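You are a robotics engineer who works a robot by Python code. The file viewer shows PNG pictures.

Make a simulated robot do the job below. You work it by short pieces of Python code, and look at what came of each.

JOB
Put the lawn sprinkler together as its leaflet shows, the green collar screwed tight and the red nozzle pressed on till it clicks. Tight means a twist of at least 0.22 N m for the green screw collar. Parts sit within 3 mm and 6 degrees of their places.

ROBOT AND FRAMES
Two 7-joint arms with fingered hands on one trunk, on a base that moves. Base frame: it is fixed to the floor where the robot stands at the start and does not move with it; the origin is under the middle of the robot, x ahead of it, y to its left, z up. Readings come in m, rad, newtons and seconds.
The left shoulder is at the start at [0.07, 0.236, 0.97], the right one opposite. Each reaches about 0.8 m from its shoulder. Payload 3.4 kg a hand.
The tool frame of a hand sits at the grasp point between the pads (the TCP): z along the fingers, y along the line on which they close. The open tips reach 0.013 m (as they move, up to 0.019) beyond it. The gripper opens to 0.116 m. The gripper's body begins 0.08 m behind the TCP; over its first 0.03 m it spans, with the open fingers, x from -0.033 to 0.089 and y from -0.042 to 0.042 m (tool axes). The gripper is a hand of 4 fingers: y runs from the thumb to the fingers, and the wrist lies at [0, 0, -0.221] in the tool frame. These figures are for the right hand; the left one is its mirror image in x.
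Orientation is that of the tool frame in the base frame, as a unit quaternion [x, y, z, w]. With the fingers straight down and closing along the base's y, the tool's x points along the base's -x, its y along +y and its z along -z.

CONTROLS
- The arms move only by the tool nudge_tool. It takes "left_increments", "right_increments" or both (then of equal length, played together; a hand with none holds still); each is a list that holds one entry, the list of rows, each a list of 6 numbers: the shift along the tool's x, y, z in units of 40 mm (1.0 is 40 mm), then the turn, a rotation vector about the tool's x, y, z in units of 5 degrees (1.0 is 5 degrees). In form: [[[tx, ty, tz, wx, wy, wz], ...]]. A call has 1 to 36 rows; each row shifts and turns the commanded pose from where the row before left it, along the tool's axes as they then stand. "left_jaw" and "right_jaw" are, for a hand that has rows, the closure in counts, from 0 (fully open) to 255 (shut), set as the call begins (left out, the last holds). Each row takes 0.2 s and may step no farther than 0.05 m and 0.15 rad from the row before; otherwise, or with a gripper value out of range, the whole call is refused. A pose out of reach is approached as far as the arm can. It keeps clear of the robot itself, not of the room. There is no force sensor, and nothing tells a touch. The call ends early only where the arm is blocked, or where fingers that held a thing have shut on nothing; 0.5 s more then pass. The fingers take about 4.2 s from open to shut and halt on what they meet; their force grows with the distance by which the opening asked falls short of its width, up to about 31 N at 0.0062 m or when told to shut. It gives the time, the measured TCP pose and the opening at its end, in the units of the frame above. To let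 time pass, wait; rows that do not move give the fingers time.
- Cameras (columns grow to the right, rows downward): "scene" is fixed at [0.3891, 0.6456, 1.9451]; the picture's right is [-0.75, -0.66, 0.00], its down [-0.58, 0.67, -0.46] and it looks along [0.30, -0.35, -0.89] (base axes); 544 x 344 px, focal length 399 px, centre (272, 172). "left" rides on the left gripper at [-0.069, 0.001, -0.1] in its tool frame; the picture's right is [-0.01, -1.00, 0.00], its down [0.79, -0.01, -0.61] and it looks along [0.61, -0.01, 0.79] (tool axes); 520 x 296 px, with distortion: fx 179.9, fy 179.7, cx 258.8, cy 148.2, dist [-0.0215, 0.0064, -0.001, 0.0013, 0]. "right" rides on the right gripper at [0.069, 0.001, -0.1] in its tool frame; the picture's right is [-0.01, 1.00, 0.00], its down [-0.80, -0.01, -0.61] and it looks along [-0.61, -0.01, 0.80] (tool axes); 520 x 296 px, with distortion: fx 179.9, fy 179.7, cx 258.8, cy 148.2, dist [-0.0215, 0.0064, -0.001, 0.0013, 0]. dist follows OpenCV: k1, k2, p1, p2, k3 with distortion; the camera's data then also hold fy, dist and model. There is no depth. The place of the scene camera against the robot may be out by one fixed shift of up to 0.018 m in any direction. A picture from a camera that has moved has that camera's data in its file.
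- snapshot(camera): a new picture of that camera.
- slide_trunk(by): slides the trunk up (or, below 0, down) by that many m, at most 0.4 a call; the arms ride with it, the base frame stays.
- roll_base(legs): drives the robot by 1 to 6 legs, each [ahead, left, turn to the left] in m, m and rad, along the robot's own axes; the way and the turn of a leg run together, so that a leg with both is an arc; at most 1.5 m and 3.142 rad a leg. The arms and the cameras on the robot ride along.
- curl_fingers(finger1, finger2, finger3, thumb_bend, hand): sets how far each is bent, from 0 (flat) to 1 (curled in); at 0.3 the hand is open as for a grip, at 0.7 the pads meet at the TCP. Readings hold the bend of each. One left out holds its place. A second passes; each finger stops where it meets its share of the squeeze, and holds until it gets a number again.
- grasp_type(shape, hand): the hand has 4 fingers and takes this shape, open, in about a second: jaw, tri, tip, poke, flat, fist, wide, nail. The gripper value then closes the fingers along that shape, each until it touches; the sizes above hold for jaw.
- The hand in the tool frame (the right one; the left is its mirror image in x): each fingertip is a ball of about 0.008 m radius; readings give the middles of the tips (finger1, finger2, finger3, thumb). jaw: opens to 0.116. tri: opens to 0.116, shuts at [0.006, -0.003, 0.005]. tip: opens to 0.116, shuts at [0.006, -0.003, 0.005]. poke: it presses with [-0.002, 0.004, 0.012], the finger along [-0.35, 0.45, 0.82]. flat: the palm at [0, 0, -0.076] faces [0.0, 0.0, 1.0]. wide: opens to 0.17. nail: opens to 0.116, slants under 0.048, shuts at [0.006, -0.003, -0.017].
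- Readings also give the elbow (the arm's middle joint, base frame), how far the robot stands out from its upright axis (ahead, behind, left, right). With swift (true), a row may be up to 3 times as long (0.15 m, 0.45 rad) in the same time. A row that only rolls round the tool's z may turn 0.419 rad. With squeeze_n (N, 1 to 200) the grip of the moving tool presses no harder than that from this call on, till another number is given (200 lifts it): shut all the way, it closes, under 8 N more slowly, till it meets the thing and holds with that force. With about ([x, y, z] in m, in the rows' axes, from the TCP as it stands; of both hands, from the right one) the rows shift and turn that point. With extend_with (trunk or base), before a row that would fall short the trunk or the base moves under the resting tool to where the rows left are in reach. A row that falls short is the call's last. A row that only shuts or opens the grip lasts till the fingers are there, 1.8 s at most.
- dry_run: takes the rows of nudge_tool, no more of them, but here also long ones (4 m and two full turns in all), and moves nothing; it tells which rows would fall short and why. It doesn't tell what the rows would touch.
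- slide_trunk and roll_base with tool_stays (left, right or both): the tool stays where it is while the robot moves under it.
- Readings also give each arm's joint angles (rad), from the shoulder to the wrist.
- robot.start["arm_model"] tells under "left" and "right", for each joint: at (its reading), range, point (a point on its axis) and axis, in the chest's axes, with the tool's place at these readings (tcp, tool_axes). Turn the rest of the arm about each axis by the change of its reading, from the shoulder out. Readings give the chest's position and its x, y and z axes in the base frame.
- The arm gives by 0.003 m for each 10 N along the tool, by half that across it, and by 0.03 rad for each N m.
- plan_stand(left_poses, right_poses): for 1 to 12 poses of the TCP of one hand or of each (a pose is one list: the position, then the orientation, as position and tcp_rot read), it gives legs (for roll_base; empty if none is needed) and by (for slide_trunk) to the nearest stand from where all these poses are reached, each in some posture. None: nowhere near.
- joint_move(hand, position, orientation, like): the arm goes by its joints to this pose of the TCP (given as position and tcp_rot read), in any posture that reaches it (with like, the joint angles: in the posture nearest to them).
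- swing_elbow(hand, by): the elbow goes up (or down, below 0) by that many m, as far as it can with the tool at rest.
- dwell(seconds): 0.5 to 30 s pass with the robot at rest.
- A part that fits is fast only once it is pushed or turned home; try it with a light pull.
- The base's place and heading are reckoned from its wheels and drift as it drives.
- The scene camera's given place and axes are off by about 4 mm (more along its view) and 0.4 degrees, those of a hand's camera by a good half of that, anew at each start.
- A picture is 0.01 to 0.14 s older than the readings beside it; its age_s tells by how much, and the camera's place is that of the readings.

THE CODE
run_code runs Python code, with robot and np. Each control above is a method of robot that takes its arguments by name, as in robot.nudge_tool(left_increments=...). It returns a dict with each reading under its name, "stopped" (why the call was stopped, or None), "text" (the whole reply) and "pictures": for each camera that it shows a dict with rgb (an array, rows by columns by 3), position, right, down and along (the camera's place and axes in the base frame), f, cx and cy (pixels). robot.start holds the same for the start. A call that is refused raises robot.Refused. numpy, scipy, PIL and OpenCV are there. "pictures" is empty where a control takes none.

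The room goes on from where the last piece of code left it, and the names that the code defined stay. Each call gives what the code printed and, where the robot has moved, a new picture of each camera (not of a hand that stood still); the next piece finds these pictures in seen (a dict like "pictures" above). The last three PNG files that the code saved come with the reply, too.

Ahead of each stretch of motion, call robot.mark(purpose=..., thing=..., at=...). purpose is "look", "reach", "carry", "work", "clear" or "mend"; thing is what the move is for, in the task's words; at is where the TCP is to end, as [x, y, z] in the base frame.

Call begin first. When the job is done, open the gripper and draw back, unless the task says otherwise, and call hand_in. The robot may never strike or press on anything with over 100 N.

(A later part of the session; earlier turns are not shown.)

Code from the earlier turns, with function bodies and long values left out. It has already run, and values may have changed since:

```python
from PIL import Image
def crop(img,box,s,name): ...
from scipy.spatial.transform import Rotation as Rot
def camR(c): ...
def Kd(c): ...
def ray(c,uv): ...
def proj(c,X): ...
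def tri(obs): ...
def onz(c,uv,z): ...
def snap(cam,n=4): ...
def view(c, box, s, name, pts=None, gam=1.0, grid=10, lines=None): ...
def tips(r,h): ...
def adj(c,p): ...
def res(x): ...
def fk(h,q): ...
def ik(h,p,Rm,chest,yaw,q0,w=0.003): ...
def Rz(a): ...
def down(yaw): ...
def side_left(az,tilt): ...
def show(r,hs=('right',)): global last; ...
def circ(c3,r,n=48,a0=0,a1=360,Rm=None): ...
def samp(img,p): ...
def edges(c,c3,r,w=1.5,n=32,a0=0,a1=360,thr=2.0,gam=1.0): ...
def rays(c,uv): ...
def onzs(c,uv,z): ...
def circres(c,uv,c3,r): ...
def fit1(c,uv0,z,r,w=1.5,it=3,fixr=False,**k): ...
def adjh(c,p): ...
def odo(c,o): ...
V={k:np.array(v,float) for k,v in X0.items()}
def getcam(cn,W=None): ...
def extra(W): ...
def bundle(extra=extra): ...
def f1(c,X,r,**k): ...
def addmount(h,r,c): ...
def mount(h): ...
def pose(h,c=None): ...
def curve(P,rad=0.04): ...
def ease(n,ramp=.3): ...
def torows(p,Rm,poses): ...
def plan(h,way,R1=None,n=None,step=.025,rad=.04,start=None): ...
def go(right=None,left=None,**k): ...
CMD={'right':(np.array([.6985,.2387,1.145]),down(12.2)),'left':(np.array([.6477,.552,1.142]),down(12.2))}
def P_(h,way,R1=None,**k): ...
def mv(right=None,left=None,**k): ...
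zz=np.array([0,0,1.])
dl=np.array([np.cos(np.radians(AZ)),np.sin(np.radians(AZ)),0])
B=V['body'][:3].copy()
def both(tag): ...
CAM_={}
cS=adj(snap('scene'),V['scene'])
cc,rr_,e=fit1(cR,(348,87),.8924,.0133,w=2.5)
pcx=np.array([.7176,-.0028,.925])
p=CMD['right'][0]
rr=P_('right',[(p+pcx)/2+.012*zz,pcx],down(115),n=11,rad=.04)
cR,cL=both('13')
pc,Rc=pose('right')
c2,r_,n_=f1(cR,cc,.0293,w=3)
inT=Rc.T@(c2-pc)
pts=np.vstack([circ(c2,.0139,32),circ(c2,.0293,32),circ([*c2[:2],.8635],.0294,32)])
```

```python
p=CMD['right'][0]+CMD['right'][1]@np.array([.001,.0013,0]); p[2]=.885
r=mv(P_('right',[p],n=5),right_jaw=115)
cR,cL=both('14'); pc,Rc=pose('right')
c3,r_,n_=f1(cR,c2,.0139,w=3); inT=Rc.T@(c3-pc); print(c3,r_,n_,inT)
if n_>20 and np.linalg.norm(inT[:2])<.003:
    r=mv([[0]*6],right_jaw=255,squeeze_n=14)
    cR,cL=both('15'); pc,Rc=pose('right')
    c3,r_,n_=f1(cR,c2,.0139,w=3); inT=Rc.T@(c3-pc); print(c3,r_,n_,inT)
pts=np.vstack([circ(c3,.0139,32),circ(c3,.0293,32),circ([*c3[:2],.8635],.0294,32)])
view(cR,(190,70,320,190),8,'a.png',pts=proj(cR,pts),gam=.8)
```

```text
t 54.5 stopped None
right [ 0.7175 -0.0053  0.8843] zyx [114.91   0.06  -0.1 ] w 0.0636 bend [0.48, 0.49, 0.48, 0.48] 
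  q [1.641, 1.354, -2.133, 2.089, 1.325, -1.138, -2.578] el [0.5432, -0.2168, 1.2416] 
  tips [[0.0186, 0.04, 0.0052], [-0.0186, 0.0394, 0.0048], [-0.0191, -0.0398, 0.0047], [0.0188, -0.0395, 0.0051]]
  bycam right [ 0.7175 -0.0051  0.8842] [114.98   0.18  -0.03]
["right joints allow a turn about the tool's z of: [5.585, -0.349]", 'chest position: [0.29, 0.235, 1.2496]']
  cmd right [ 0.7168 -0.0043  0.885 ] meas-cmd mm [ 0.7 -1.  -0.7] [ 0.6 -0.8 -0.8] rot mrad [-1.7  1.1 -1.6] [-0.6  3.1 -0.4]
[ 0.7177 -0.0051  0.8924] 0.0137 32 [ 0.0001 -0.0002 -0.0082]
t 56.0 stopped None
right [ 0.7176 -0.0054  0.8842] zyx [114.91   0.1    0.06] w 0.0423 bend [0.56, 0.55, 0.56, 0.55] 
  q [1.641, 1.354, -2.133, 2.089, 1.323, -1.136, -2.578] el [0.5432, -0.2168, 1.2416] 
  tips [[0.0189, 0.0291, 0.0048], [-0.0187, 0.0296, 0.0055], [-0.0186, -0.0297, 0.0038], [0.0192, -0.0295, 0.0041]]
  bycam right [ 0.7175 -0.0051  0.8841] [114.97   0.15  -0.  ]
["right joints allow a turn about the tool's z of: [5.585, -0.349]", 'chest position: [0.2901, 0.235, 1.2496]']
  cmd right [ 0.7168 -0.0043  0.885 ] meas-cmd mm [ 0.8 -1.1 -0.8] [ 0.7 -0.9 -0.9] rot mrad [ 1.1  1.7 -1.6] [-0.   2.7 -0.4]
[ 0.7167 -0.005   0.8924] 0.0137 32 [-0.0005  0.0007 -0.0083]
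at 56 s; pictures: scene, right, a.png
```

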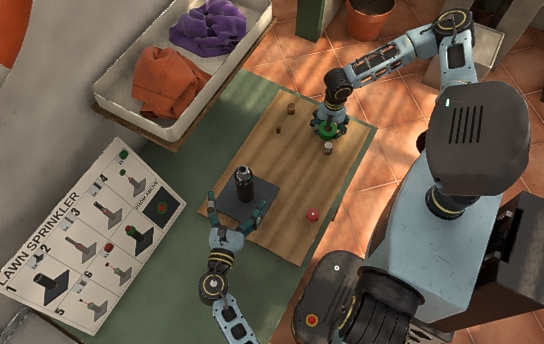

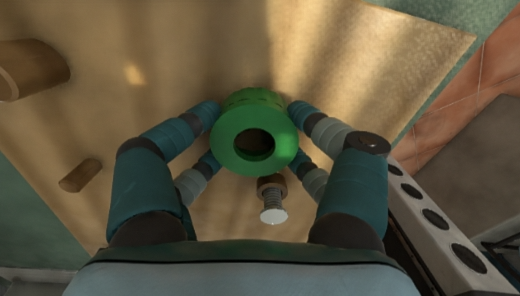

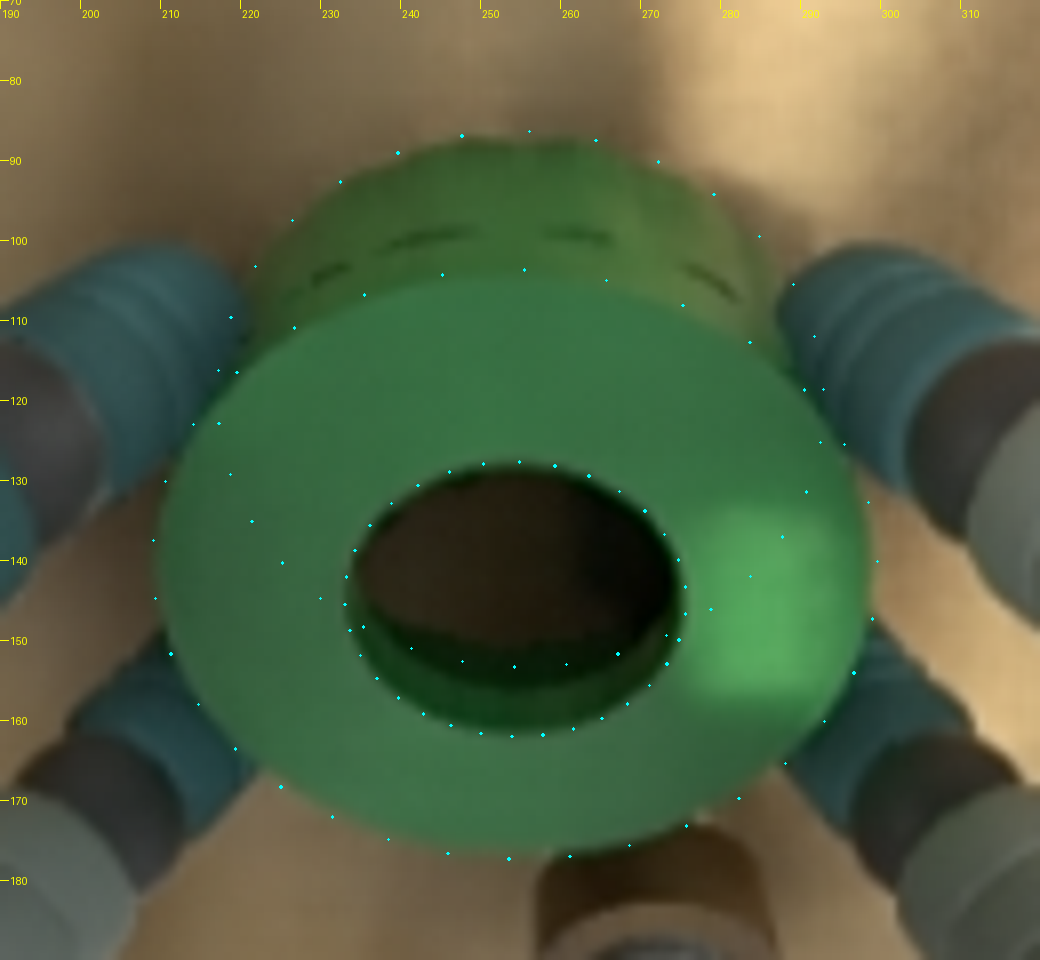

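```python
po=np.array([.7556,.3406,1.058])
robot.mark(purpose='carry',thing='green collar',at=[.7556,.3406,1.03])
p=CMD['right'][0]
rr=P_('right',[p+.08*zz,po+.3*(np.r_[p[:2],po[2]]-po)+.045*zz,po+.042*zz,po],down(147),n=20,rad=.035)
print(robot.dry_run(right_increments=[rr])['text'])
r=mv(rr)
cR,cL=both('16'); pc,Rc=pose('right')
pts=np.vstack([circ(B+.0323*zz,.0129,24),circ(B+.0323*zz,.0088,24),circ([*B[:2],pc[2]+.0083],.029,32),circ([*B[:2],pc[2]-.0205],.029,32),circ(B,.024,24)]+[V[k] for k in('pNL','pNR','pFR','pFL')])
view(cR,(180,0,340,190),6,'a.png',pts=proj(cR,pts),gam=.7)
view(cL,(210,0,310,110),9,'b.png',pts=proj(cL,pts),gam=.7)
```

```text
every row is in reach
right fingertips at the last pose, as now bent (base frame): [[0.756, 0.304, 1.052], [0.723, 0.324, 1.052], [0.756, 0.374, 1.053], [0.787, 0.353, 1.053]]
t 61.2 stopped None
right [0.7557 0.3374 1.0567] zyx [147.01   0.17  -0.19] w 0.0425 bend [0.56, 0.55, 0.56, 0.55] 
  q [1.801, 0.218, -1.77, 1.44, 1.813, -1.459, -2.737] el [0.6729, 0.0429, 1.3087] 
  tips [[0.0187, 0.0296, 0.0036], [-0.0189, 0.0292, 0.0052], [-0.0186, -0.0297, 0.0038], [0.0192, -0.0295, 0.0041]]
  bycam right [0.7554 0.3397 1.0571] [147.01   0.13  -0.17]
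["right joints allow a turn about the tool's z of: [6.109, -0.175]", 'chest position: [0.2923, 0.2364, 1.2505]']
  cmd right [0.7556 0.3406 1.058 ] meas-cmd mm [ 0.1 -3.2 -1.3] [-0.2 -0.9 -0.9] rot mrad [-3.3  3.1  0.1] [-2.9  2.2  0.2]
at 61 s; pictures: scene, right, a.png, b.png
```

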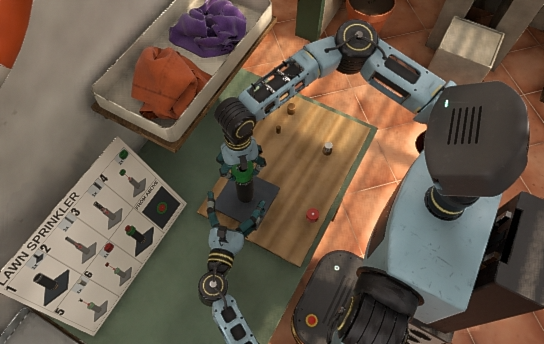

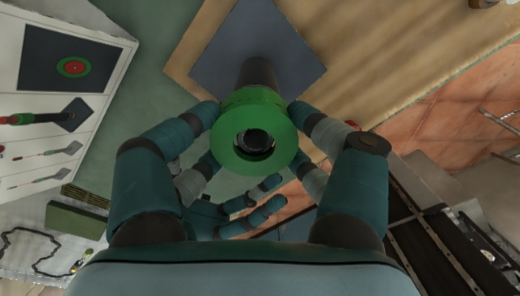

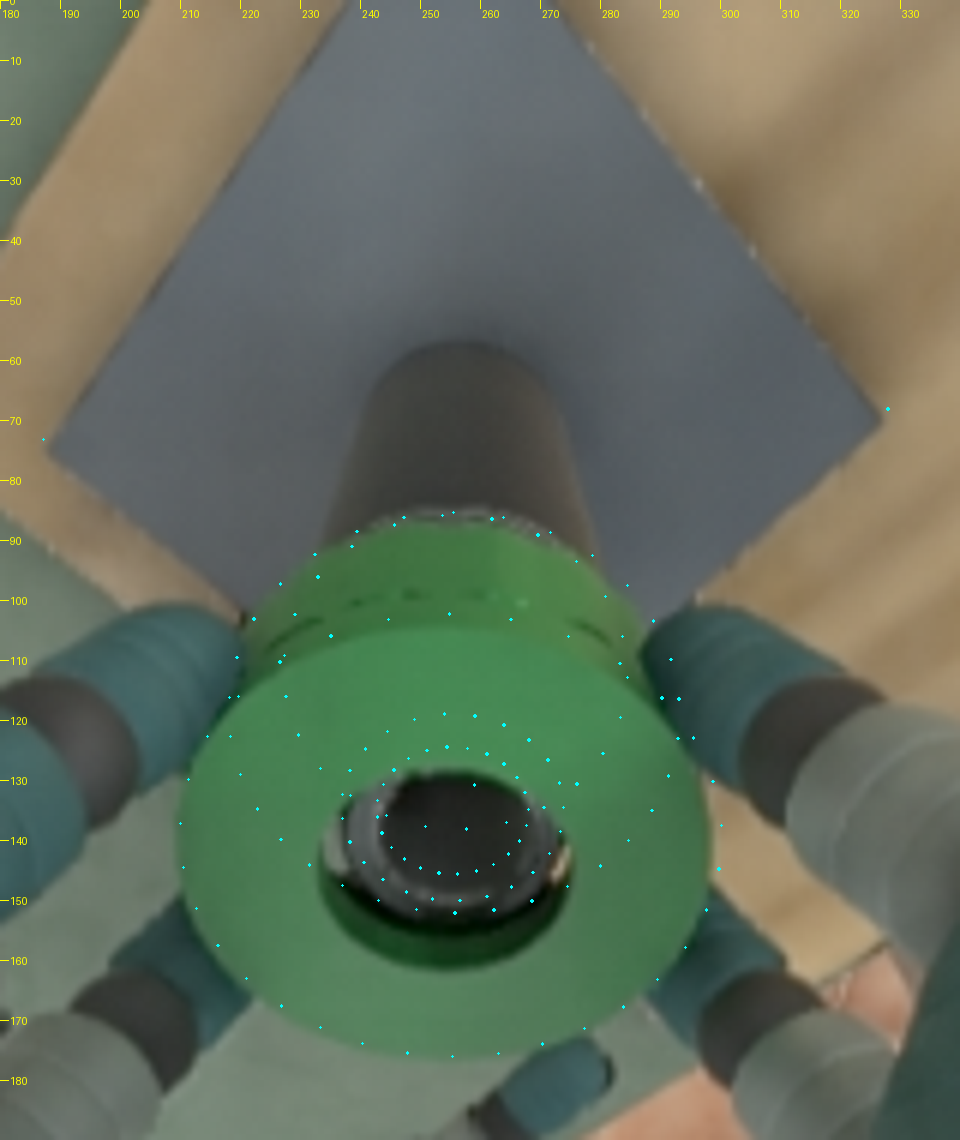

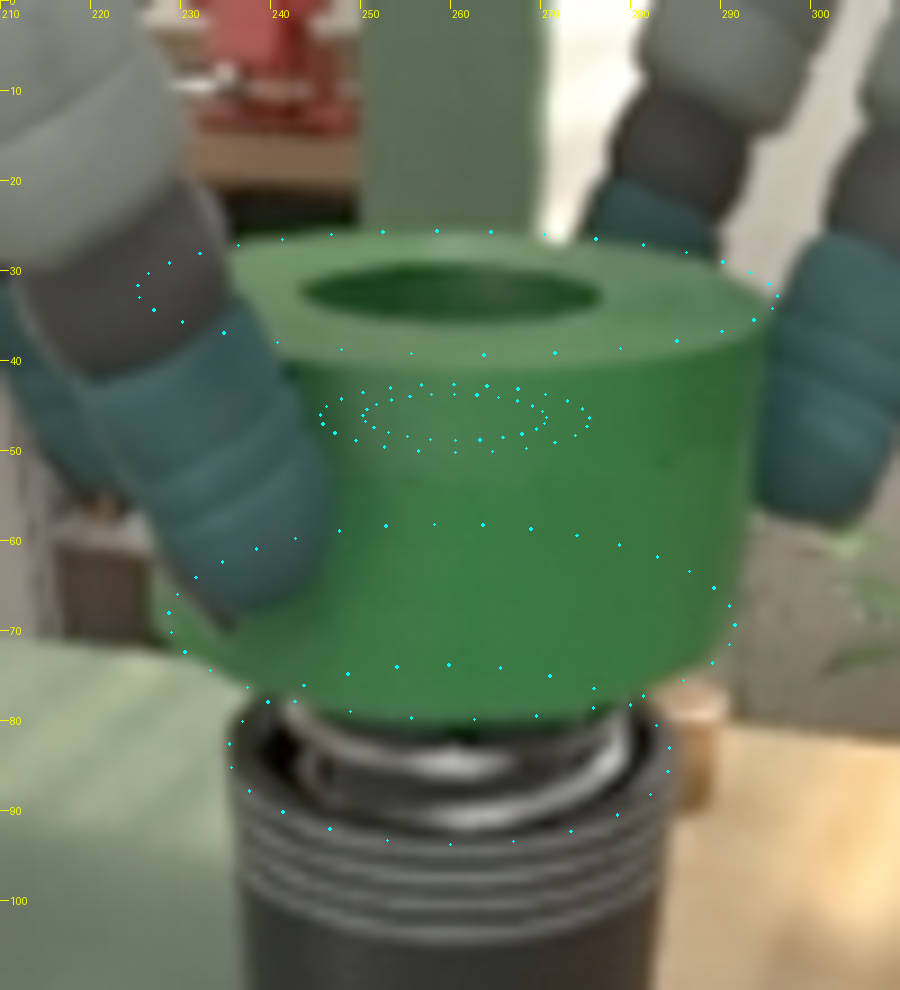

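```python
p=CMD['right'][0]+CMD['right'][1]@np.array([-.0002,.0006,0])
r=mv(P_('right',[p-.002*zz,p-.021*zz],n=7,rad=.001))
def colview(tag):
    global cR,cL,pc,Rc
    cR,cL=both(tag); pc,Rc=pose('right')
    pts=np.vstack([circ(B+.0323*zz,.0129,24),circ([*B[:2],pc[2]+.0078],.029,32),circ([*B[:2],pc[2]-.021],.029,32)])
    view(cR,(180,40,340,190),6,'a.png',pts=proj(cR,pts),gam=.7)
    view(cL,(210,20,310,130),9,'b.png',pts=proj(cL,pts),gam=.7)
colview('17')
```

```text
t 63.2 stopped None
right [0.7537 0.3392 1.038 ] zyx [147.01   0.14  -0.08] w 0.0427 bend [0.56, 0.55, 0.56, 0.55] 
  q [1.787, 0.216, -1.805, 1.45, 1.805, -1.414, -2.731] el [0.6749, 0.0431, 1.301] 
  tips [[0.019, 0.028, 0.0034], [-0.0189, 0.0291, 0.0036], [-0.0186, -0.0297, 0.0038], [0.0192, -0.0295, 0.0041]]
  bycam right [0.7552 0.3393 1.0388] [147.08   0.04  -0.08]
["right joints allow a turn about the tool's z of: [6.109, -0.175]", 'chest position: [0.2917, 0.2357, 1.2488]']
  cmd right [0.7551 0.3402 1.037 ] meas-cmd mm [-1.4 -1.   1. ] [ 0.1 -0.9  1.8] rot mrad [-1.3  2.5  0.1] [-1.4  0.8  1.3]
at 63 s; pictures: scene, right, a.png, b.png
```

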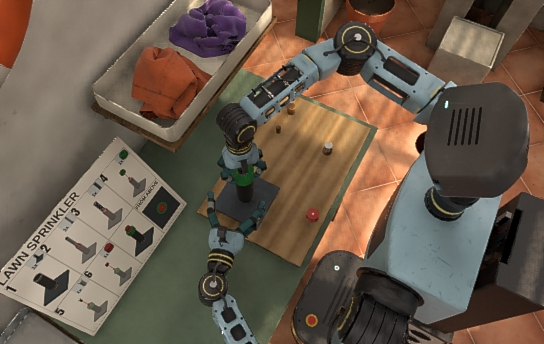

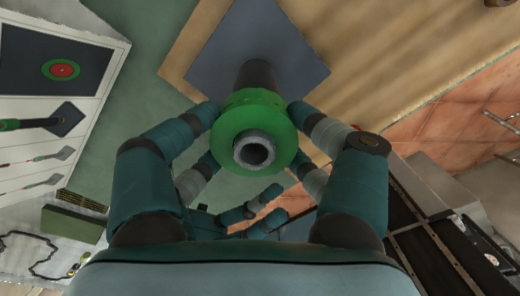

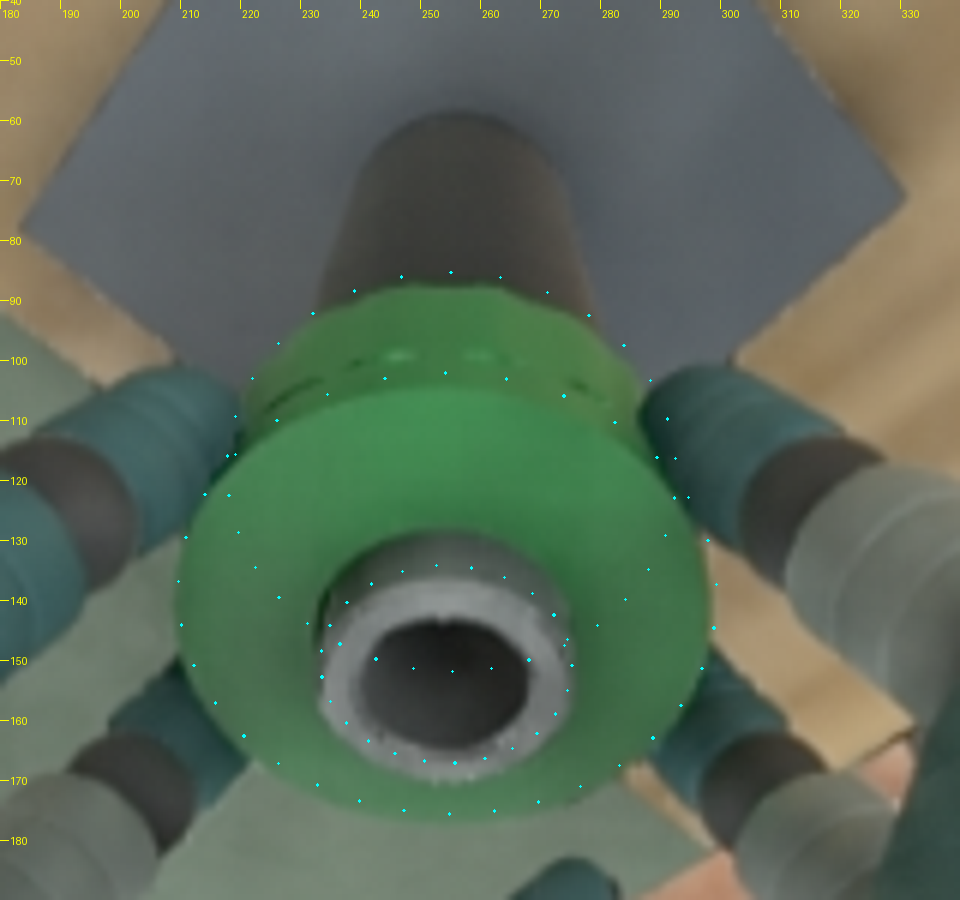

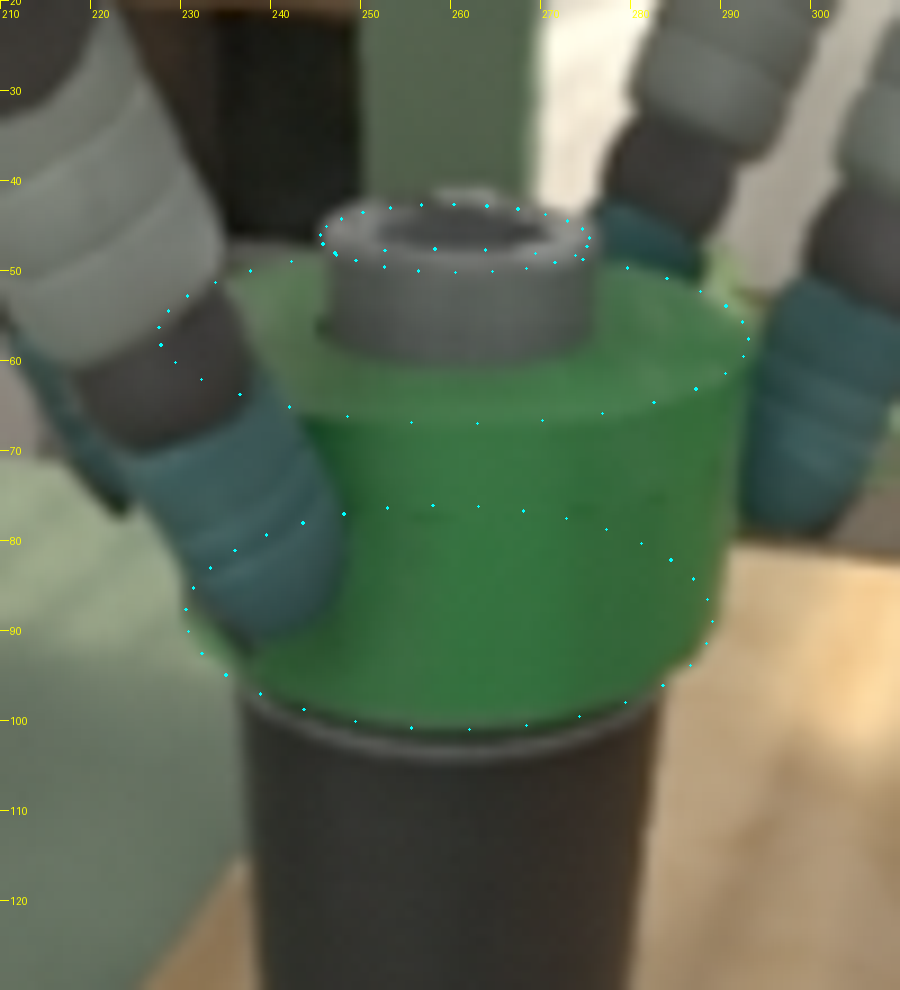

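```python
ph=np.r_[B[:2],.942]-.004*dl+[0,.001,0]
lr=P_('left',[ph-.03*dl+.002*zz,ph],n=10,rad=.03)
print(robot.dry_run(left_increments=[lr])['text'])
```

```text
left hand would fall short: row 8 (row 8: joint 7 at its end (1 is at the shoulder); short by 0.015 m and 0.017 rad; another posture of the arm reaches the last pose; with extend_with the robot looks for a place from which the rows are in reach)
left fingertips at the last pose, as now bent (base frame): [[0.813, 0.369, 0.961], [0.812, 0.372, 0.923], [0.698, 0.306, 0.923], [0.699, 0.303, 0.961]]
at 63 s; pictures: scene
```

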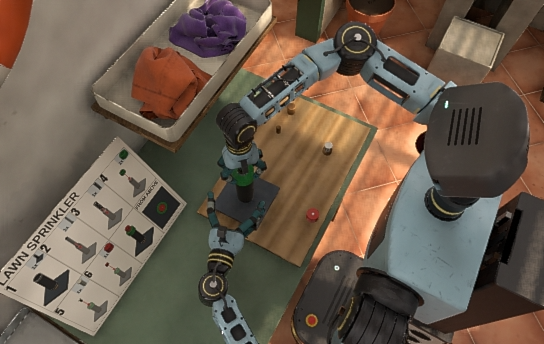

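```python
ch=np.array(last['chest position']); q0=np.array(last['left_joint angles'])
for az,tl,z in [(-60,5,.942),(-60,0,.945),(-65,5,.945),(-70,5,.945),(-70,0,.945),(-75,5,.945),(-65,0,.95),(-60,15,.945)]:
    d=np.array([np.cos(np.radians(az)),np.sin(np.radians(az)),0]); ph=np.r_[B[:2],z]-.004*d+[0,.001,0]
    lr=P_('left',[ph],side_left(az,tl),n=10)
    q,e,el=ik('left',ph,side_left(az,tl),ch,np.radians(12.2),q0)
    print(az,tl,z,q,round(e,4),el,robot.dry_run(left_increments=[lr])['text'].split('\n')[0][:150])
```

```text
-60 5 0.942 [ 0.0346  0.1603 -0.1993  1.6267 -1.5591  1.0628 -3.002 ] 0.0078 [0.3374 0.5258 0.9795] left hand would fall short: row 8, 9 (row 8: joint 7 at its end (1 is at the shoulder); short by 0.005 m and 0.0 rad; another posture of the arm reach
-60 0 0.945 [ 0.0147  0.0916 -0.1369  1.6348 -1.5669  1.1161 -3.002 ] 0.0233 [0.336  0.5082 0.977 ] left hand would fall short: row 7, 8, 10 (row 7: joint 7 at its end (1 is at the shoulder); short by 0.013 m and 0.017 rad; another posture of the arm
-65 5 0.945 [ 0.0944  0.1416 -0.1753  1.5708 -1.5614  1.181  -3.002 ] 0.0104 [0.3542 0.5249 0.9817] left hand would fall short: row 8, 9 (row 8: joint 7 at its end (1 is at the shoulder); short by 0.011 m and 0.017 rad; another posture of the arm rea
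-70 5 0.945 [ 0.1558  0.1272 -0.1608  1.5088 -1.5641  1.2876 -3.002 ] 0.0153 [0.371  0.525  0.9851] left hand would fall short: row 8, 9 (row 8: joint 7 at its end (1 is at the shoulder); short by 0.014 m and 0.017 rad; another posture of the arm rea
-70 0 0.945 [ 0.1347  0.0643 -0.0954  1.5084 -1.5673  1.3349 -3.002 ] 0.03 [0.3692 0.5089 0.9825] left hand would fall short: row 6, 7, 8, 9 (row 6: joint 7 at its end (1 is at the shoulder); short by 0.006 m and 0.017 rad; another posture of the a
-75 5 0.945 [ 0.2175  0.1155 -0.1531  1.4455 -1.5657  1.3853 -3.002 ] 0.0209 [0.3875 0.5255 0.9897] left hand would fall short: row 7, 8, 9 (row 7: joint 7 at its end (1 is at the shoulder); short by 0.012 m and 0.035 rad; another posture of the arm 
-65 0 0.95 [ 0.0751  0.0726 -0.1081  1.578  -1.5665  1.2352 -3.002 ] 0.0235 [0.3531 0.5074 0.9792] left hand would fall short: row 7, 8, 9 (row 7: joint 7 at its end (1 is at the shoulder); short by 0.014 m and 0.017 rad; another posture of the arm 
-60 15 0.945 [ 0.2757  0.6059 -0.6773  1.7165 -1.3415  0.6663 -2.818 ] 0.0 [0.3625 0.6365 1.0294] every row is in reach
at 63 s; pictures: scene
```

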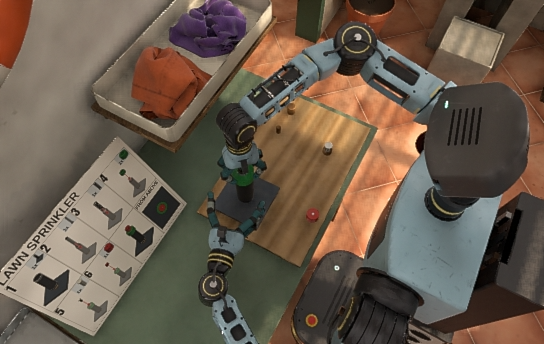

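```python
ph=np.r_[B[:2],.940]-.004*dl+[0,.001,0]
lr=P_('left',[ph],side_left(-60,11),n=9)
t=robot.dry_run(left_increments=[lr])['text']; print(t)
if t.startswith('every'):
    robot.mark(purpose='reach',thing='sprinkler body',at=ph.tolist())
    r=mv(None,lr,left_jaw=110)
    cL=adjh(snap('left'),V['left']); CAM_['L18']=cL
    pts=np.vstack([circ([*B[:2],z],.0242,32) for z in(.903,.94,.98,1.01)]+[tips(r,'left')]+[V[k] for k in('pNL','pNR','pFR','pFL')])
    view(cL,(140,0,380,250),4,'a.png',pts=proj(cL,pts),gam=.7)
    print(tips(r,'left')-B)
```

```text
every row is in reach
left fingertips at the last pose, as now bent (base frame): [[0.814, 0.368, 0.958], [0.811, 0.374, 0.921], [0.697, 0.308, 0.921], [0.7, 0.301, 0.958]]
t 65.6 stopped None
left [0.7512 0.3422 0.9397] zyx [-83.82 -29.4  -77.62] w 0.0647 bend [0.47, 0.47, 0.47, 0.48] 
  q [0.208, 0.538, -0.6, 1.672, -1.271, 0.71, -2.965] el [0.3524, 0.6196, 1.0142] 
  tips [[-0.0186, 0.0407, 0.0041], [0.0195, 0.0409, 0.0039], [0.0188, -0.0403, 0.0048], [-0.0192, -0.0409, 0.0048]]
  bycam left [0.7521 0.3421 0.9413] [-83.86 -29.38 -77.55]
["left joints allow a turn about the tool's z of: [0.0, -6.283]", 'chest position: [0.292, 0.2355, 1.2488]']
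  cmd left [0.7532 0.343  0.94  ] meas-cmd mm [-2.  -0.8 -0.3] [-1.2 -0.9  1.3] rot mrad [-3.9 -1.6 -0.2] [-2.4 -2.1 -0.8]
[[ 0.035   0.0175 -0.065 ]
 [ 0.0315  0.0239 -0.1024]
 [-0.0384 -0.0175 -0.1018]
 [-0.0353 -0.024  -0.0645]]
at 66 s; pictures: scene, left, a.png
```

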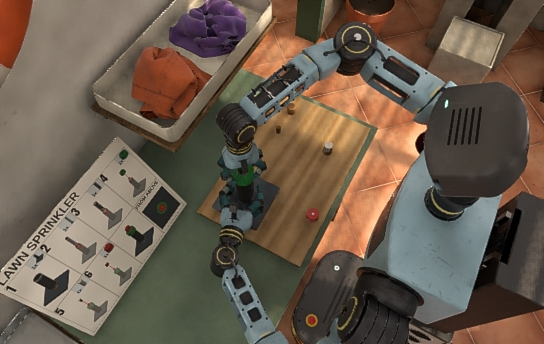

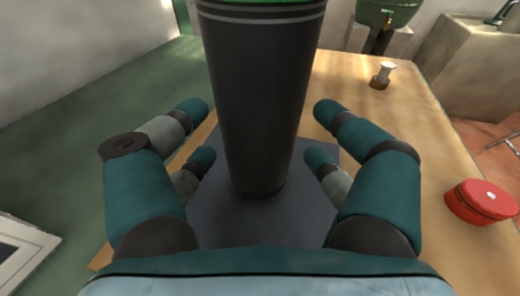

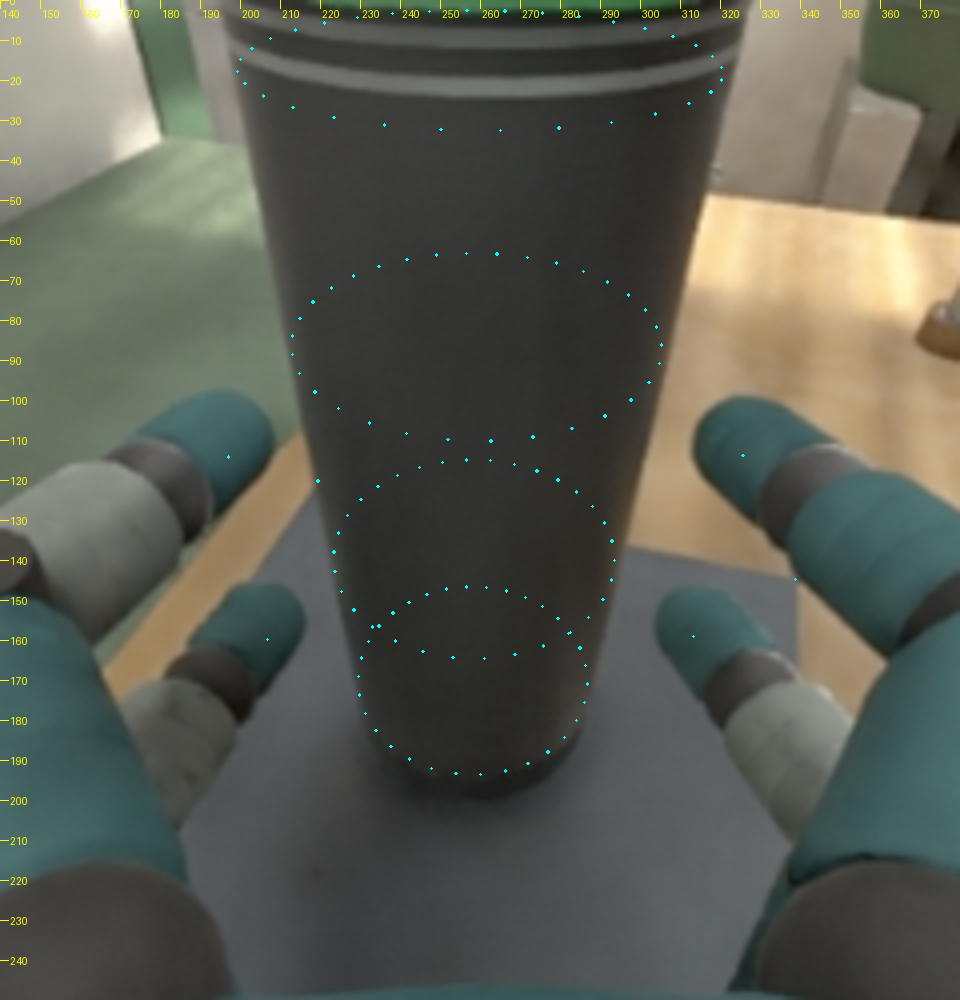

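```python
r=mv(None,[[0]*6],left_jaw=255,squeeze_n=28)
CAM_['L19']=snap('left'); CAM_['R19']=snap('right')
def turnrows(deg,dz,step=16,n=None):
    n=n or max(2,int(np.ceil(abs(deg)/step))); s=np.diff(np.r_[0,ease(n,min(.3,2/n))])
    return [[0,0,float(dz*k/.04),0,0,float(deg*k/5)] for k in s]
robot.mark(purpose='work',thing='green collar',at=(CMD['right'][0]-.003*zz).tolist())
rr=turnrows(120,.0006,13); t=robot.dry_run(right_increments=[turnrows(320,.003)])['text']; print(t)
def pair(a,b,box,s,name,gam=.7,vert=True):
    ims=[]
    for k in(a,b):
        view(CAM_[k],box,s,'/tmp/t.jpg.bmp',gam=gam); ims.append(np.array(Image.open('/tmp/t.jpg.bmp')))
    Image.fromarray((np.vstack if vert else np.hstack)(ims)).save(name)
if t.startswith('every'):
    r=mv(rr)
    CAM_['L20']=snap('left'); CAM_['R20']=snap('right')
    pair('L19','L20',(160,0,360,60),6,'a.png'); pair('R19','R20',(195,70,315,190),6,'b.png',vert=False)
```

```text
t 67.6 stopped None
left [0.7514 0.3419 0.9398] zyx [-83.87 -29.51 -77.39] w 0.0428 bend [0.55, 0.55, 0.57, 0.55] 
  q [0.208, 0.539, -0.602, 1.674, -1.274, 0.705, -2.962] el [0.3524, 0.6196, 1.0142] 
  tips [[-0.0185, 0.0292, 0.005], [0.0186, 0.0298, 0.0042], [0.0185, -0.0281, 0.0033], [-0.0188, -0.0282, 0.0042]]
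  bycam left [0.7505 0.342  0.9417] [-83.94 -29.5  -77.47]
["left joints allow a turn about the tool's z of: [0.0, -6.283]", 'chest position: [0.2921, 0.2353, 1.2488]']
  cmd left [0.7532 0.343  0.94  ] meas-cmd mm [-1.8 -1.1 -0.2] [-2.8 -1.   1.7] rot mrad [ 0.6 -2.7  1.4] [-0.2 -3.8  1.1]
every row is in reach
right fingertips at the last pose, as now bent (base frame): [[0.778, 0.313, 1.028], [0.74, 0.308, 1.028], [0.733, 0.365, 1.028], [0.771, 0.37, 1.028]]
t 70.2 stopped None
right [0.7553 0.3384 1.0362] zyx [27.18  0.03  0.11] w 0.043 bend [0.56, 0.55, 0.56, 0.55] 
  q [1.894, 0.183, -1.946, 1.452, 1.936, -1.311, -0.668] el [0.6713, 0.0527, 1.3275] 
  tips [[0.0189, 0.0291, 0.0043], [-0.0189, 0.0291, 0.0036], [-0.0186, -0.0297, 0.0038], [0.0192, -0.0295, 0.0041]]
  bycam right [0.7554 0.3387 1.0378] [27.07  0.03  0.13]
["right joints allow a turn about the tool's z of: [4.014, -2.269]", 'chest position: [0.2911, 0.2351, 1.2491]']
  cmd right [0.7551 0.3402 1.0364] meas-cmd mm [ 0.2 -1.8 -0.2] [ 0.3 -1.6  1.4] rot mrad [1.9 0.5 3.2] [2.2 0.5 1.2]
at 70 s; pictures: scene, right, left, a.png, b.png
```

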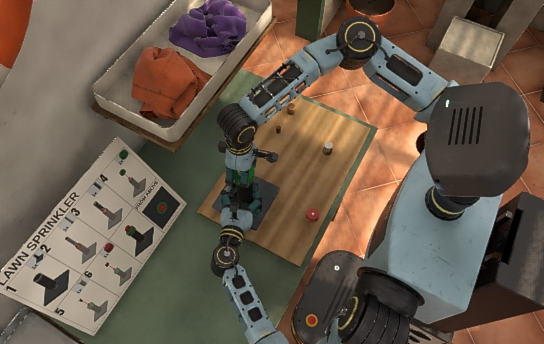

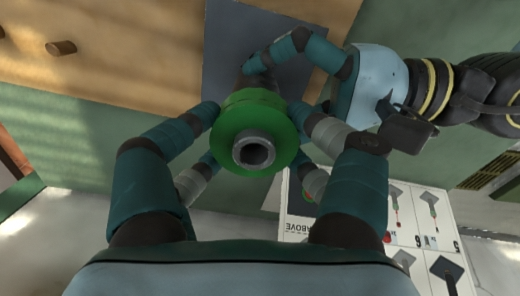

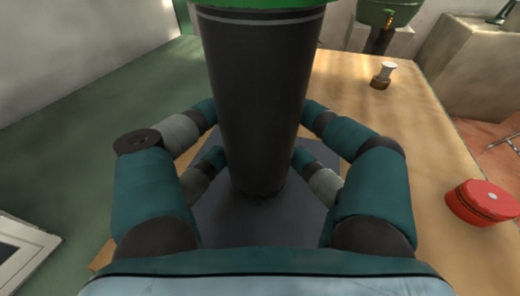

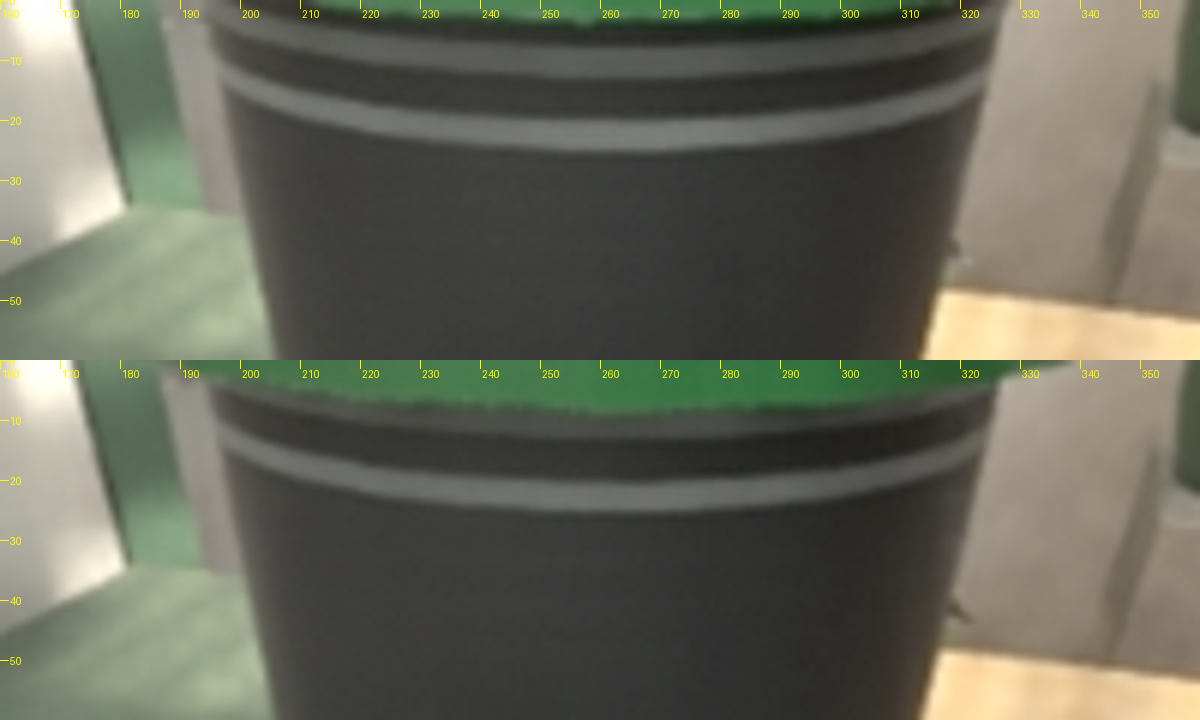

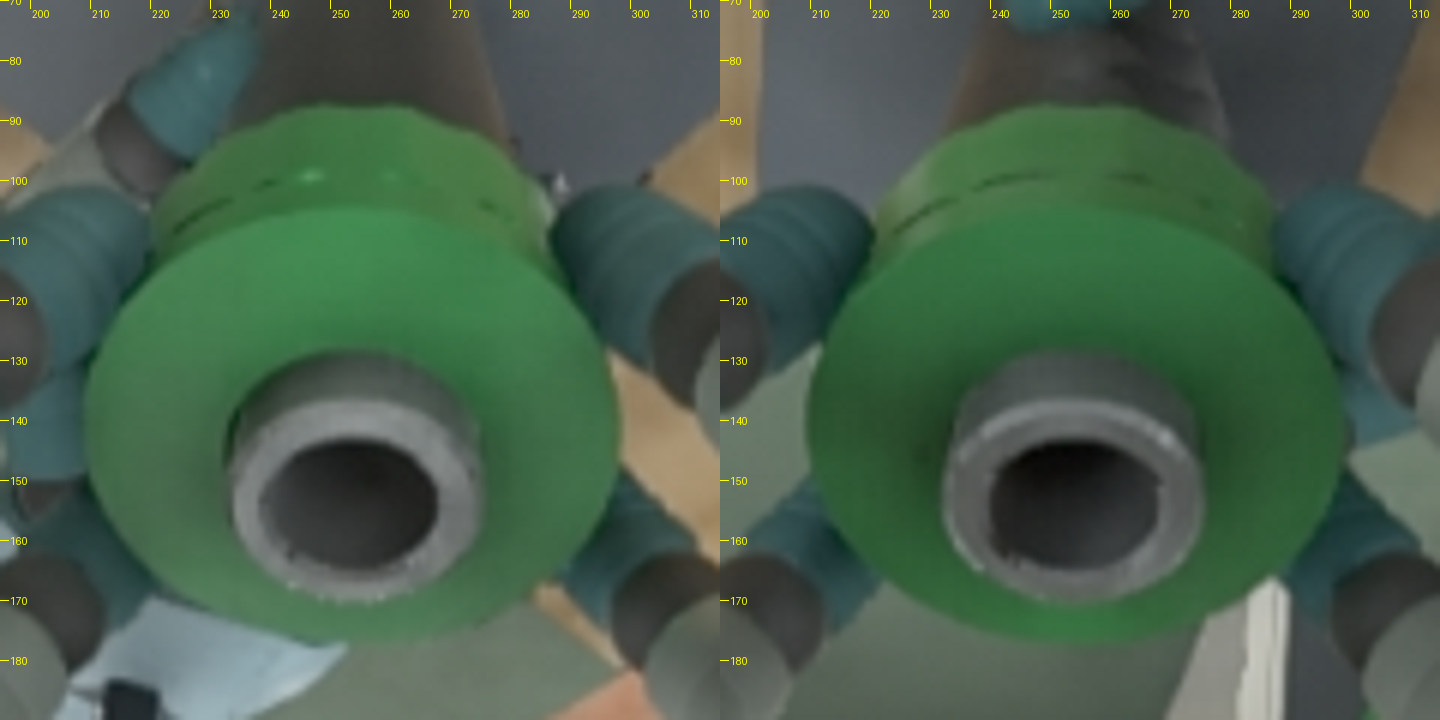

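```python
def colz(tag,ref='L18'):
    img=CAM_['L'+tag]['rgb']; g=img[:70,:,1]-.5*(img[:70,:,0]+img[:70,:,2]); rows=[]
    for x in range(235,286):
        col=g[:,x]; ii=np.where(col>12)[0]
        if len(ii)==0: continue
        i=ii[-1]; rows.append(i+.5+(col[i]-12)/(col[i]-col[min(i+1,69)]+1e-9))
    y=np.median(rows); c=CAM_[ref]; o,v=ray(c,(260,y)); t=(np.linalg.norm((B-o)[:2])-.029)/np.linalg.norm(v[:2])
    return round(y,2),round((o+t*v)[2],5)
r=mv(turnrows(200,.0013,15))
CAM_['L21']=snap('left'); CAM_['R21']=snap('right')
print([colz(k) for k in('19','20','21')])
pair('L20','L21',(160,0,360,60),6,'a.png'); pair('R20','R21',(195,70,315,190),6,'b.png',vert=False)
```

```text
t 73.6 stopped None
right [0.7554 0.3394 1.0342] zyx [-172.78    0.     -0.  ] w 0.043 bend [0.56, 0.56, 0.56, 0.55] 
  q [2.128, 0.045, -2.253, 1.452, 2.285, -1.101, 2.688] el [0.6403, 0.0823, 1.3796] 
  tips [[0.0191, 0.0283, 0.0036], [-0.0189, 0.0291, 0.0036], [-0.0186, -0.0297, 0.0038], [0.0192, -0.0295, 0.0041]]
  bycam right [0.7547 0.3395 1.0346] [-172.81    0.03   -0.01]
["right joints allow a turn about the tool's z of: [0.524, -5.76]", 'chest position: [0.2906, 0.2362, 1.2488]']
  cmd right [0.7551 0.3402 1.0351] meas-cmd mm [ 0.3 -0.8 -0.9] [-0.4 -0.7 -0.5] rot mrad [0.  0.  3.9] [-0.1  0.4  3.3]
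[(np.float64(4.27), np.float64(1.01799)), (np.float64(9.23), np.float64(1.01691)), (np.float64(16.33), np.float64(1.0153))]
at 74 s; pictures: scene, right, a.png, b.png
```

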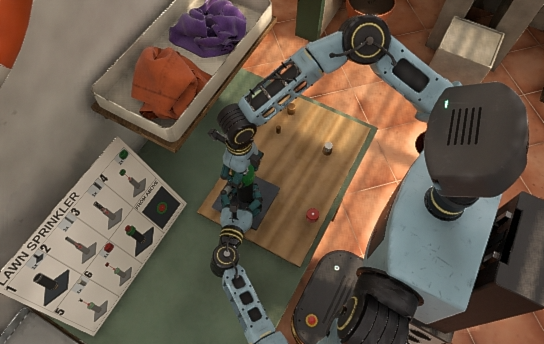

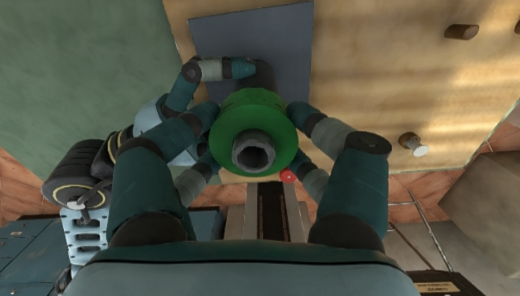

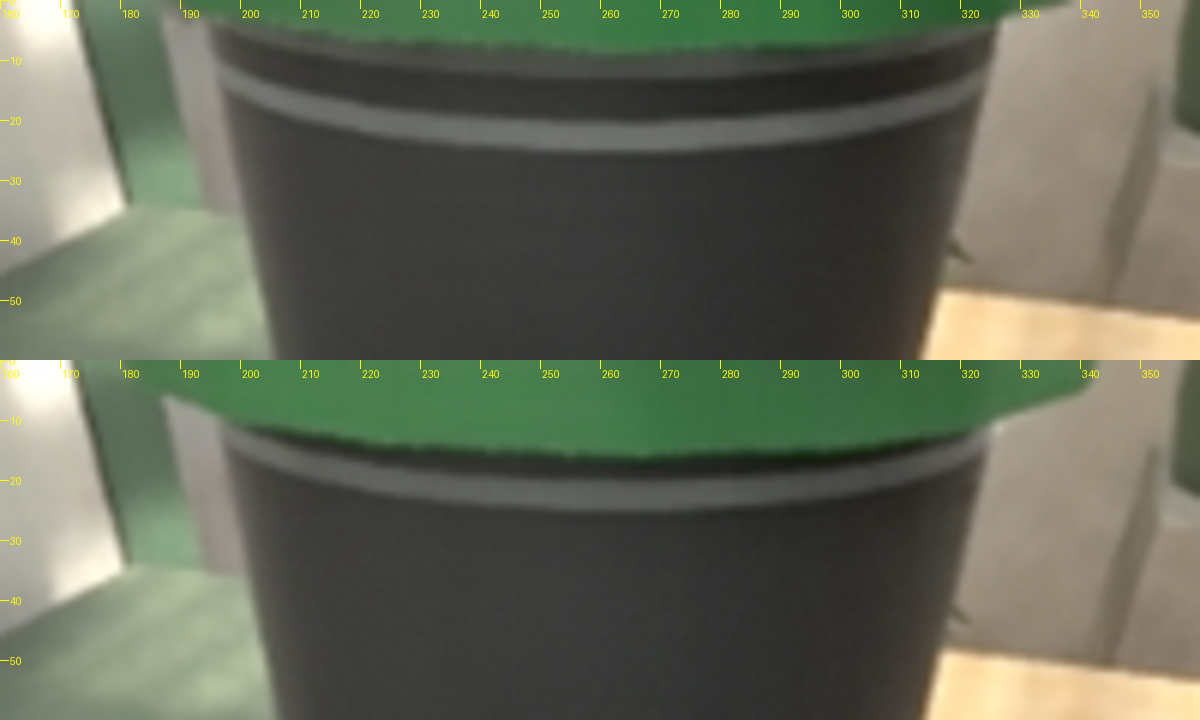

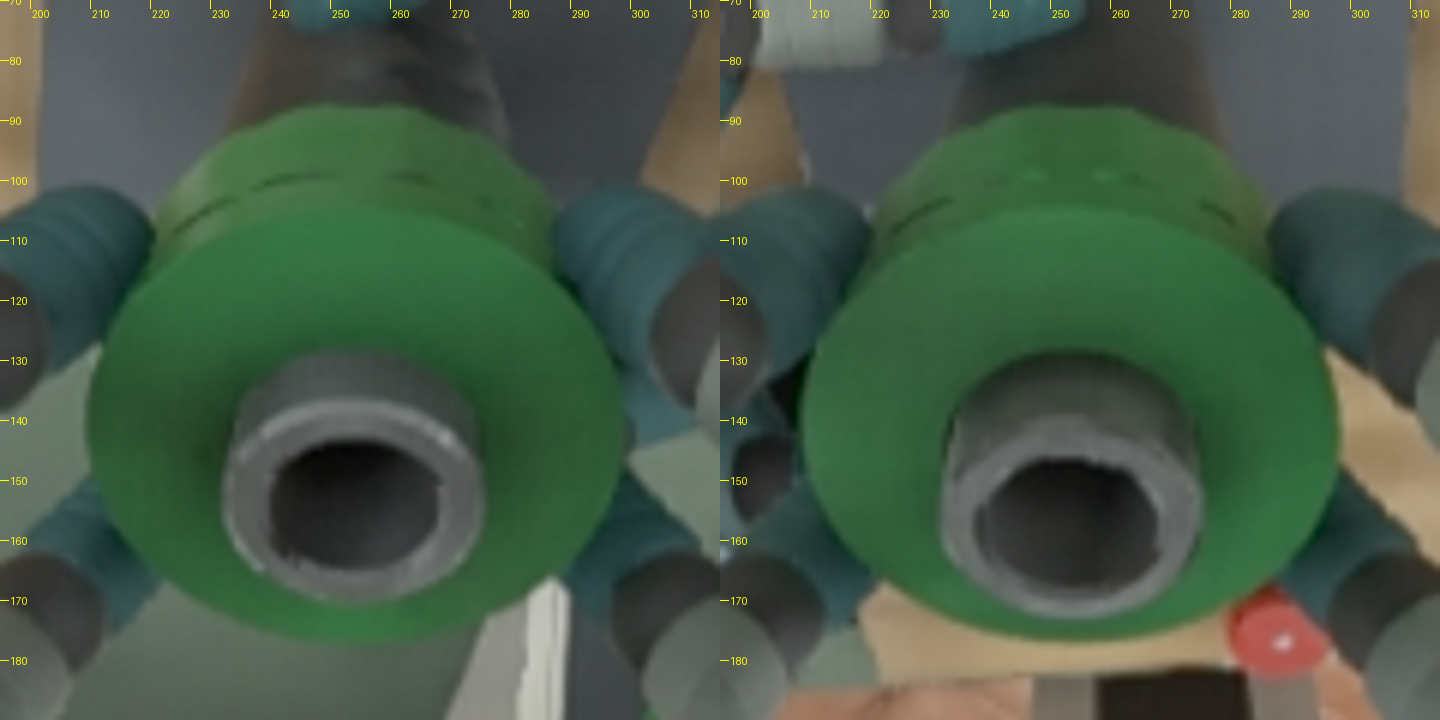

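```python
robot.mark(purpose='work',thing='green collar',at=(CMD['right'][0]-.0025*zz).tolist())
r=mv([[0]*6]*3+turnrows(-320,0,20),right_jaw=125)
CAM_['L22']=snap('left'); CAM_['R22']=snap('right'); print(colz('22'))
r=mv([[0]*6],right_jaw=255,squeeze_n=9)
CAM_['L23']=snap('left'); CAM_['R23']=snap('right'); print(colz('23'))
def lag():
    Rm=CMD['right'][1]; return 500*(Rot.from_matrix(pose('right')[1]@Rm.T).as_rotvec()[2]+Rot.from_matrix(Rot.from_quat(last['right_tcp_rot']).as_matrix()@Rm.T).as_rotvec()[2])
prev='23'
for k,deg in enumerate((120,100,100)):
    r=mv(turnrows(deg,.003*deg/360,15)); tg=str(24+k)
    CAM_['L'+tg]=snap('left'); CAM_['R'+tg]=snap('right'); dz=colz(prev)[1]-colz(tg)[1]; print('>>',tg,colz(tg),dz,'exp',.003*deg/360,'lag',lag())
    prev=tg
    if r['stopped'] or dz<.003*deg/360-.0002 or lag()>8: break
pair('L23','L'+tg,(140,0,380,70),5,'a.png'); pair('R23','R'+tg,(195,70,315,190),6,'b.png',vert=False)
```

```text
t 78.8 stopped None
right [0.755  0.3388 1.0344] zyx [146.87   0.14  -0.08] w 0.059 bend [0.5, 0.5, 0.5, 0.49] 
  q [1.751, 0.223, -1.772, 1.45, 1.768, -1.435, -2.723] el [0.6787, 0.0421, 1.2927] 
  tips [[0.019, 0.0371, 0.0042], [-0.0191, 0.0379, 0.0036], [-0.0188, -0.0373, 0.0043], [0.019, -0.0383, 0.0052]]
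  bycam right [0.7543 0.3387 1.0339] [146.84   0.18  -0.04]
["right joints allow a turn about the tool's z of: [6.109, -0.175]", 'chest position: [0.2913, 0.2361, 1.2494]']
  cmd right [0.7551 0.3402 1.0351] meas-cmd mm [-0.1 -1.4 -0.7] [-0.8 -1.5 -1.2] rot mrad [-1.4  2.5 -2.4] [-0.7  3.2 -2.8]
(np.float64(16.83), np.float64(1.01519))
t 79.9 stopped None
right [0.7551 0.339  1.0341] zyx [146.76   0.14  -0.08] w 0.0438 bend [0.55, 0.54, 0.54, 0.55] 
  q [1.751, 0.223, -1.772, 1.45, 1.766, -1.435, -2.721] el [0.6762, 0.0431, 1.2899] 
  tips [[0.0184, 0.0297, 0.004], [-0.0185, 0.0317, 0.004], [-0.0185, -0.0304, 0.005], [0.0188, -0.0295, 0.0037]]
  bycam right [0.7545 0.3389 1.0336] [146.73   0.18  -0.04]
["right joints allow a turn about the tool's z of: [6.109, -0.175]", 'chest position: [0.2914, 0.2362, 1.2494]']
  cmd right [0.7551 0.3402 1.0351] meas-cmd mm [-0.  -1.2 -1. ] [-0.6 -1.3 -1.5] rot mrad [-1.3  2.5 -4.3] [-0.8  3.2 -4.7]
(np.float64(16.7), np.float64(1.01522))
t 82.0 stopped None
right [0.7538 0.3392 1.0331] zyx [26.93  0.31 -0.19] w 0.0432 bend [0.55, 0.54, 0.55, 0.56] 
  q [1.834, 0.195, -1.883, 1.447, 1.869, -1.356, -0.651] el [0.6701, 0.0471, 1.3127] 
  tips [[0.0185, 0.03, 0.0056], [-0.0193, 0.0315, 0.0059], [-0.0186, -0.03, 0.0052], [0.0192, -0.0282, 0.0043]]
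  bycam right [0.7539 0.3384 1.0337] [26.93  0.28 -0.12]
["right joints allow a turn about the tool's z of: [4.014, -2.269]", 'chest position: [0.2912, 0.2347, 1.2498]']
  cmd right [0.7551 0.3402 1.0341] meas-cmd mm [-1.3 -1.  -1. ] [-1.2 -1.8 -0.4] rot mrad [-3.3  5.4 -1.2] [-2.2  5.  -1.2]
>> 24 (np.float64(21.22), np.float64(1.01415)) 0.0010699999999999044 exp 0.001 lag -1.2046669279919329
t 83.8 stopped None
right [0.7543 0.3396 1.0326] zyx [-73.26  -0.18  -0.14] w 0.043 bend [0.55, 0.55, 0.55, 0.56] 
  q [1.963, 0.145, -2.042, 1.454, 2.025, -1.241, 1.059] el [0.6633, 0.0625, 1.3419] 
  tips [[0.0185, 0.03, 0.0056], [-0.0189, 0.0302, 0.0052], [-0.0189, -0.0311, 0.0047], [0.0189, -0.0293, 0.0045]]
  bycam right [0.7527 0.3398 1.0323] [-73.23  -0.14  -0.07]
["right joints allow a turn about the tool's z of: [2.269, -4.014]", 'chest position: [0.2917, 0.2346, 1.2482]']
  cmd right [0.7551 0.3402 1.0333] meas-cmd mm [-0.8 -0.6 -0.7] [-2.4 -0.4 -1. ] rot mrad [-2.4 -3.2 -4.5] [-1.1 -2.5 -4. ]
>> 25 (np.float64(24.53), np.float64(1.01335)) 0.0008000000000001339 exp 0.0008333333333333333 lag -4.255604789011085
t 85.6 stopped None
right [0.7546 0.3388 1.0303] zyx [-172.78    0.22   -0.13] w 0.0447 bend [0.56, 0.55, 0.54, 0.54] 
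  q [2.112, 0.049, -2.25, 1.449, 2.271, -1.101, 2.695] el [0.6439, 0.0766, 1.3725] 
  tips [[0.0193, 0.0291, 0.0042], [-0.0185, 0.0304, 0.0041], [-0.0192, -0.0312, 0.0042], [0.0189, -0.0293, 0.0045]]
  bycam right [0.7543 0.3398 1.0307] [-172.99    0.22   -0.06]
["right joints allow a turn about the tool's z of: [0.524, -5.76]", 'chest position: [0.2921, 0.2358, 1.2481]']
  cmd right [0.7551 0.3402 1.0324] meas-cmd mm [-0.5 -1.4 -2.1] [-0.8 -0.4 -1.7] rot mrad [-2.2  3.9  3.9] [-1.   3.8  0.2]
>> 26 (np.float64(27.71), np.float64(1.01256)) 0.0007900000000000684 exp 0.0008333333333333333 lag 2.074393528461174
at 86 s; pictures: scene, right, a.png, b.png
```

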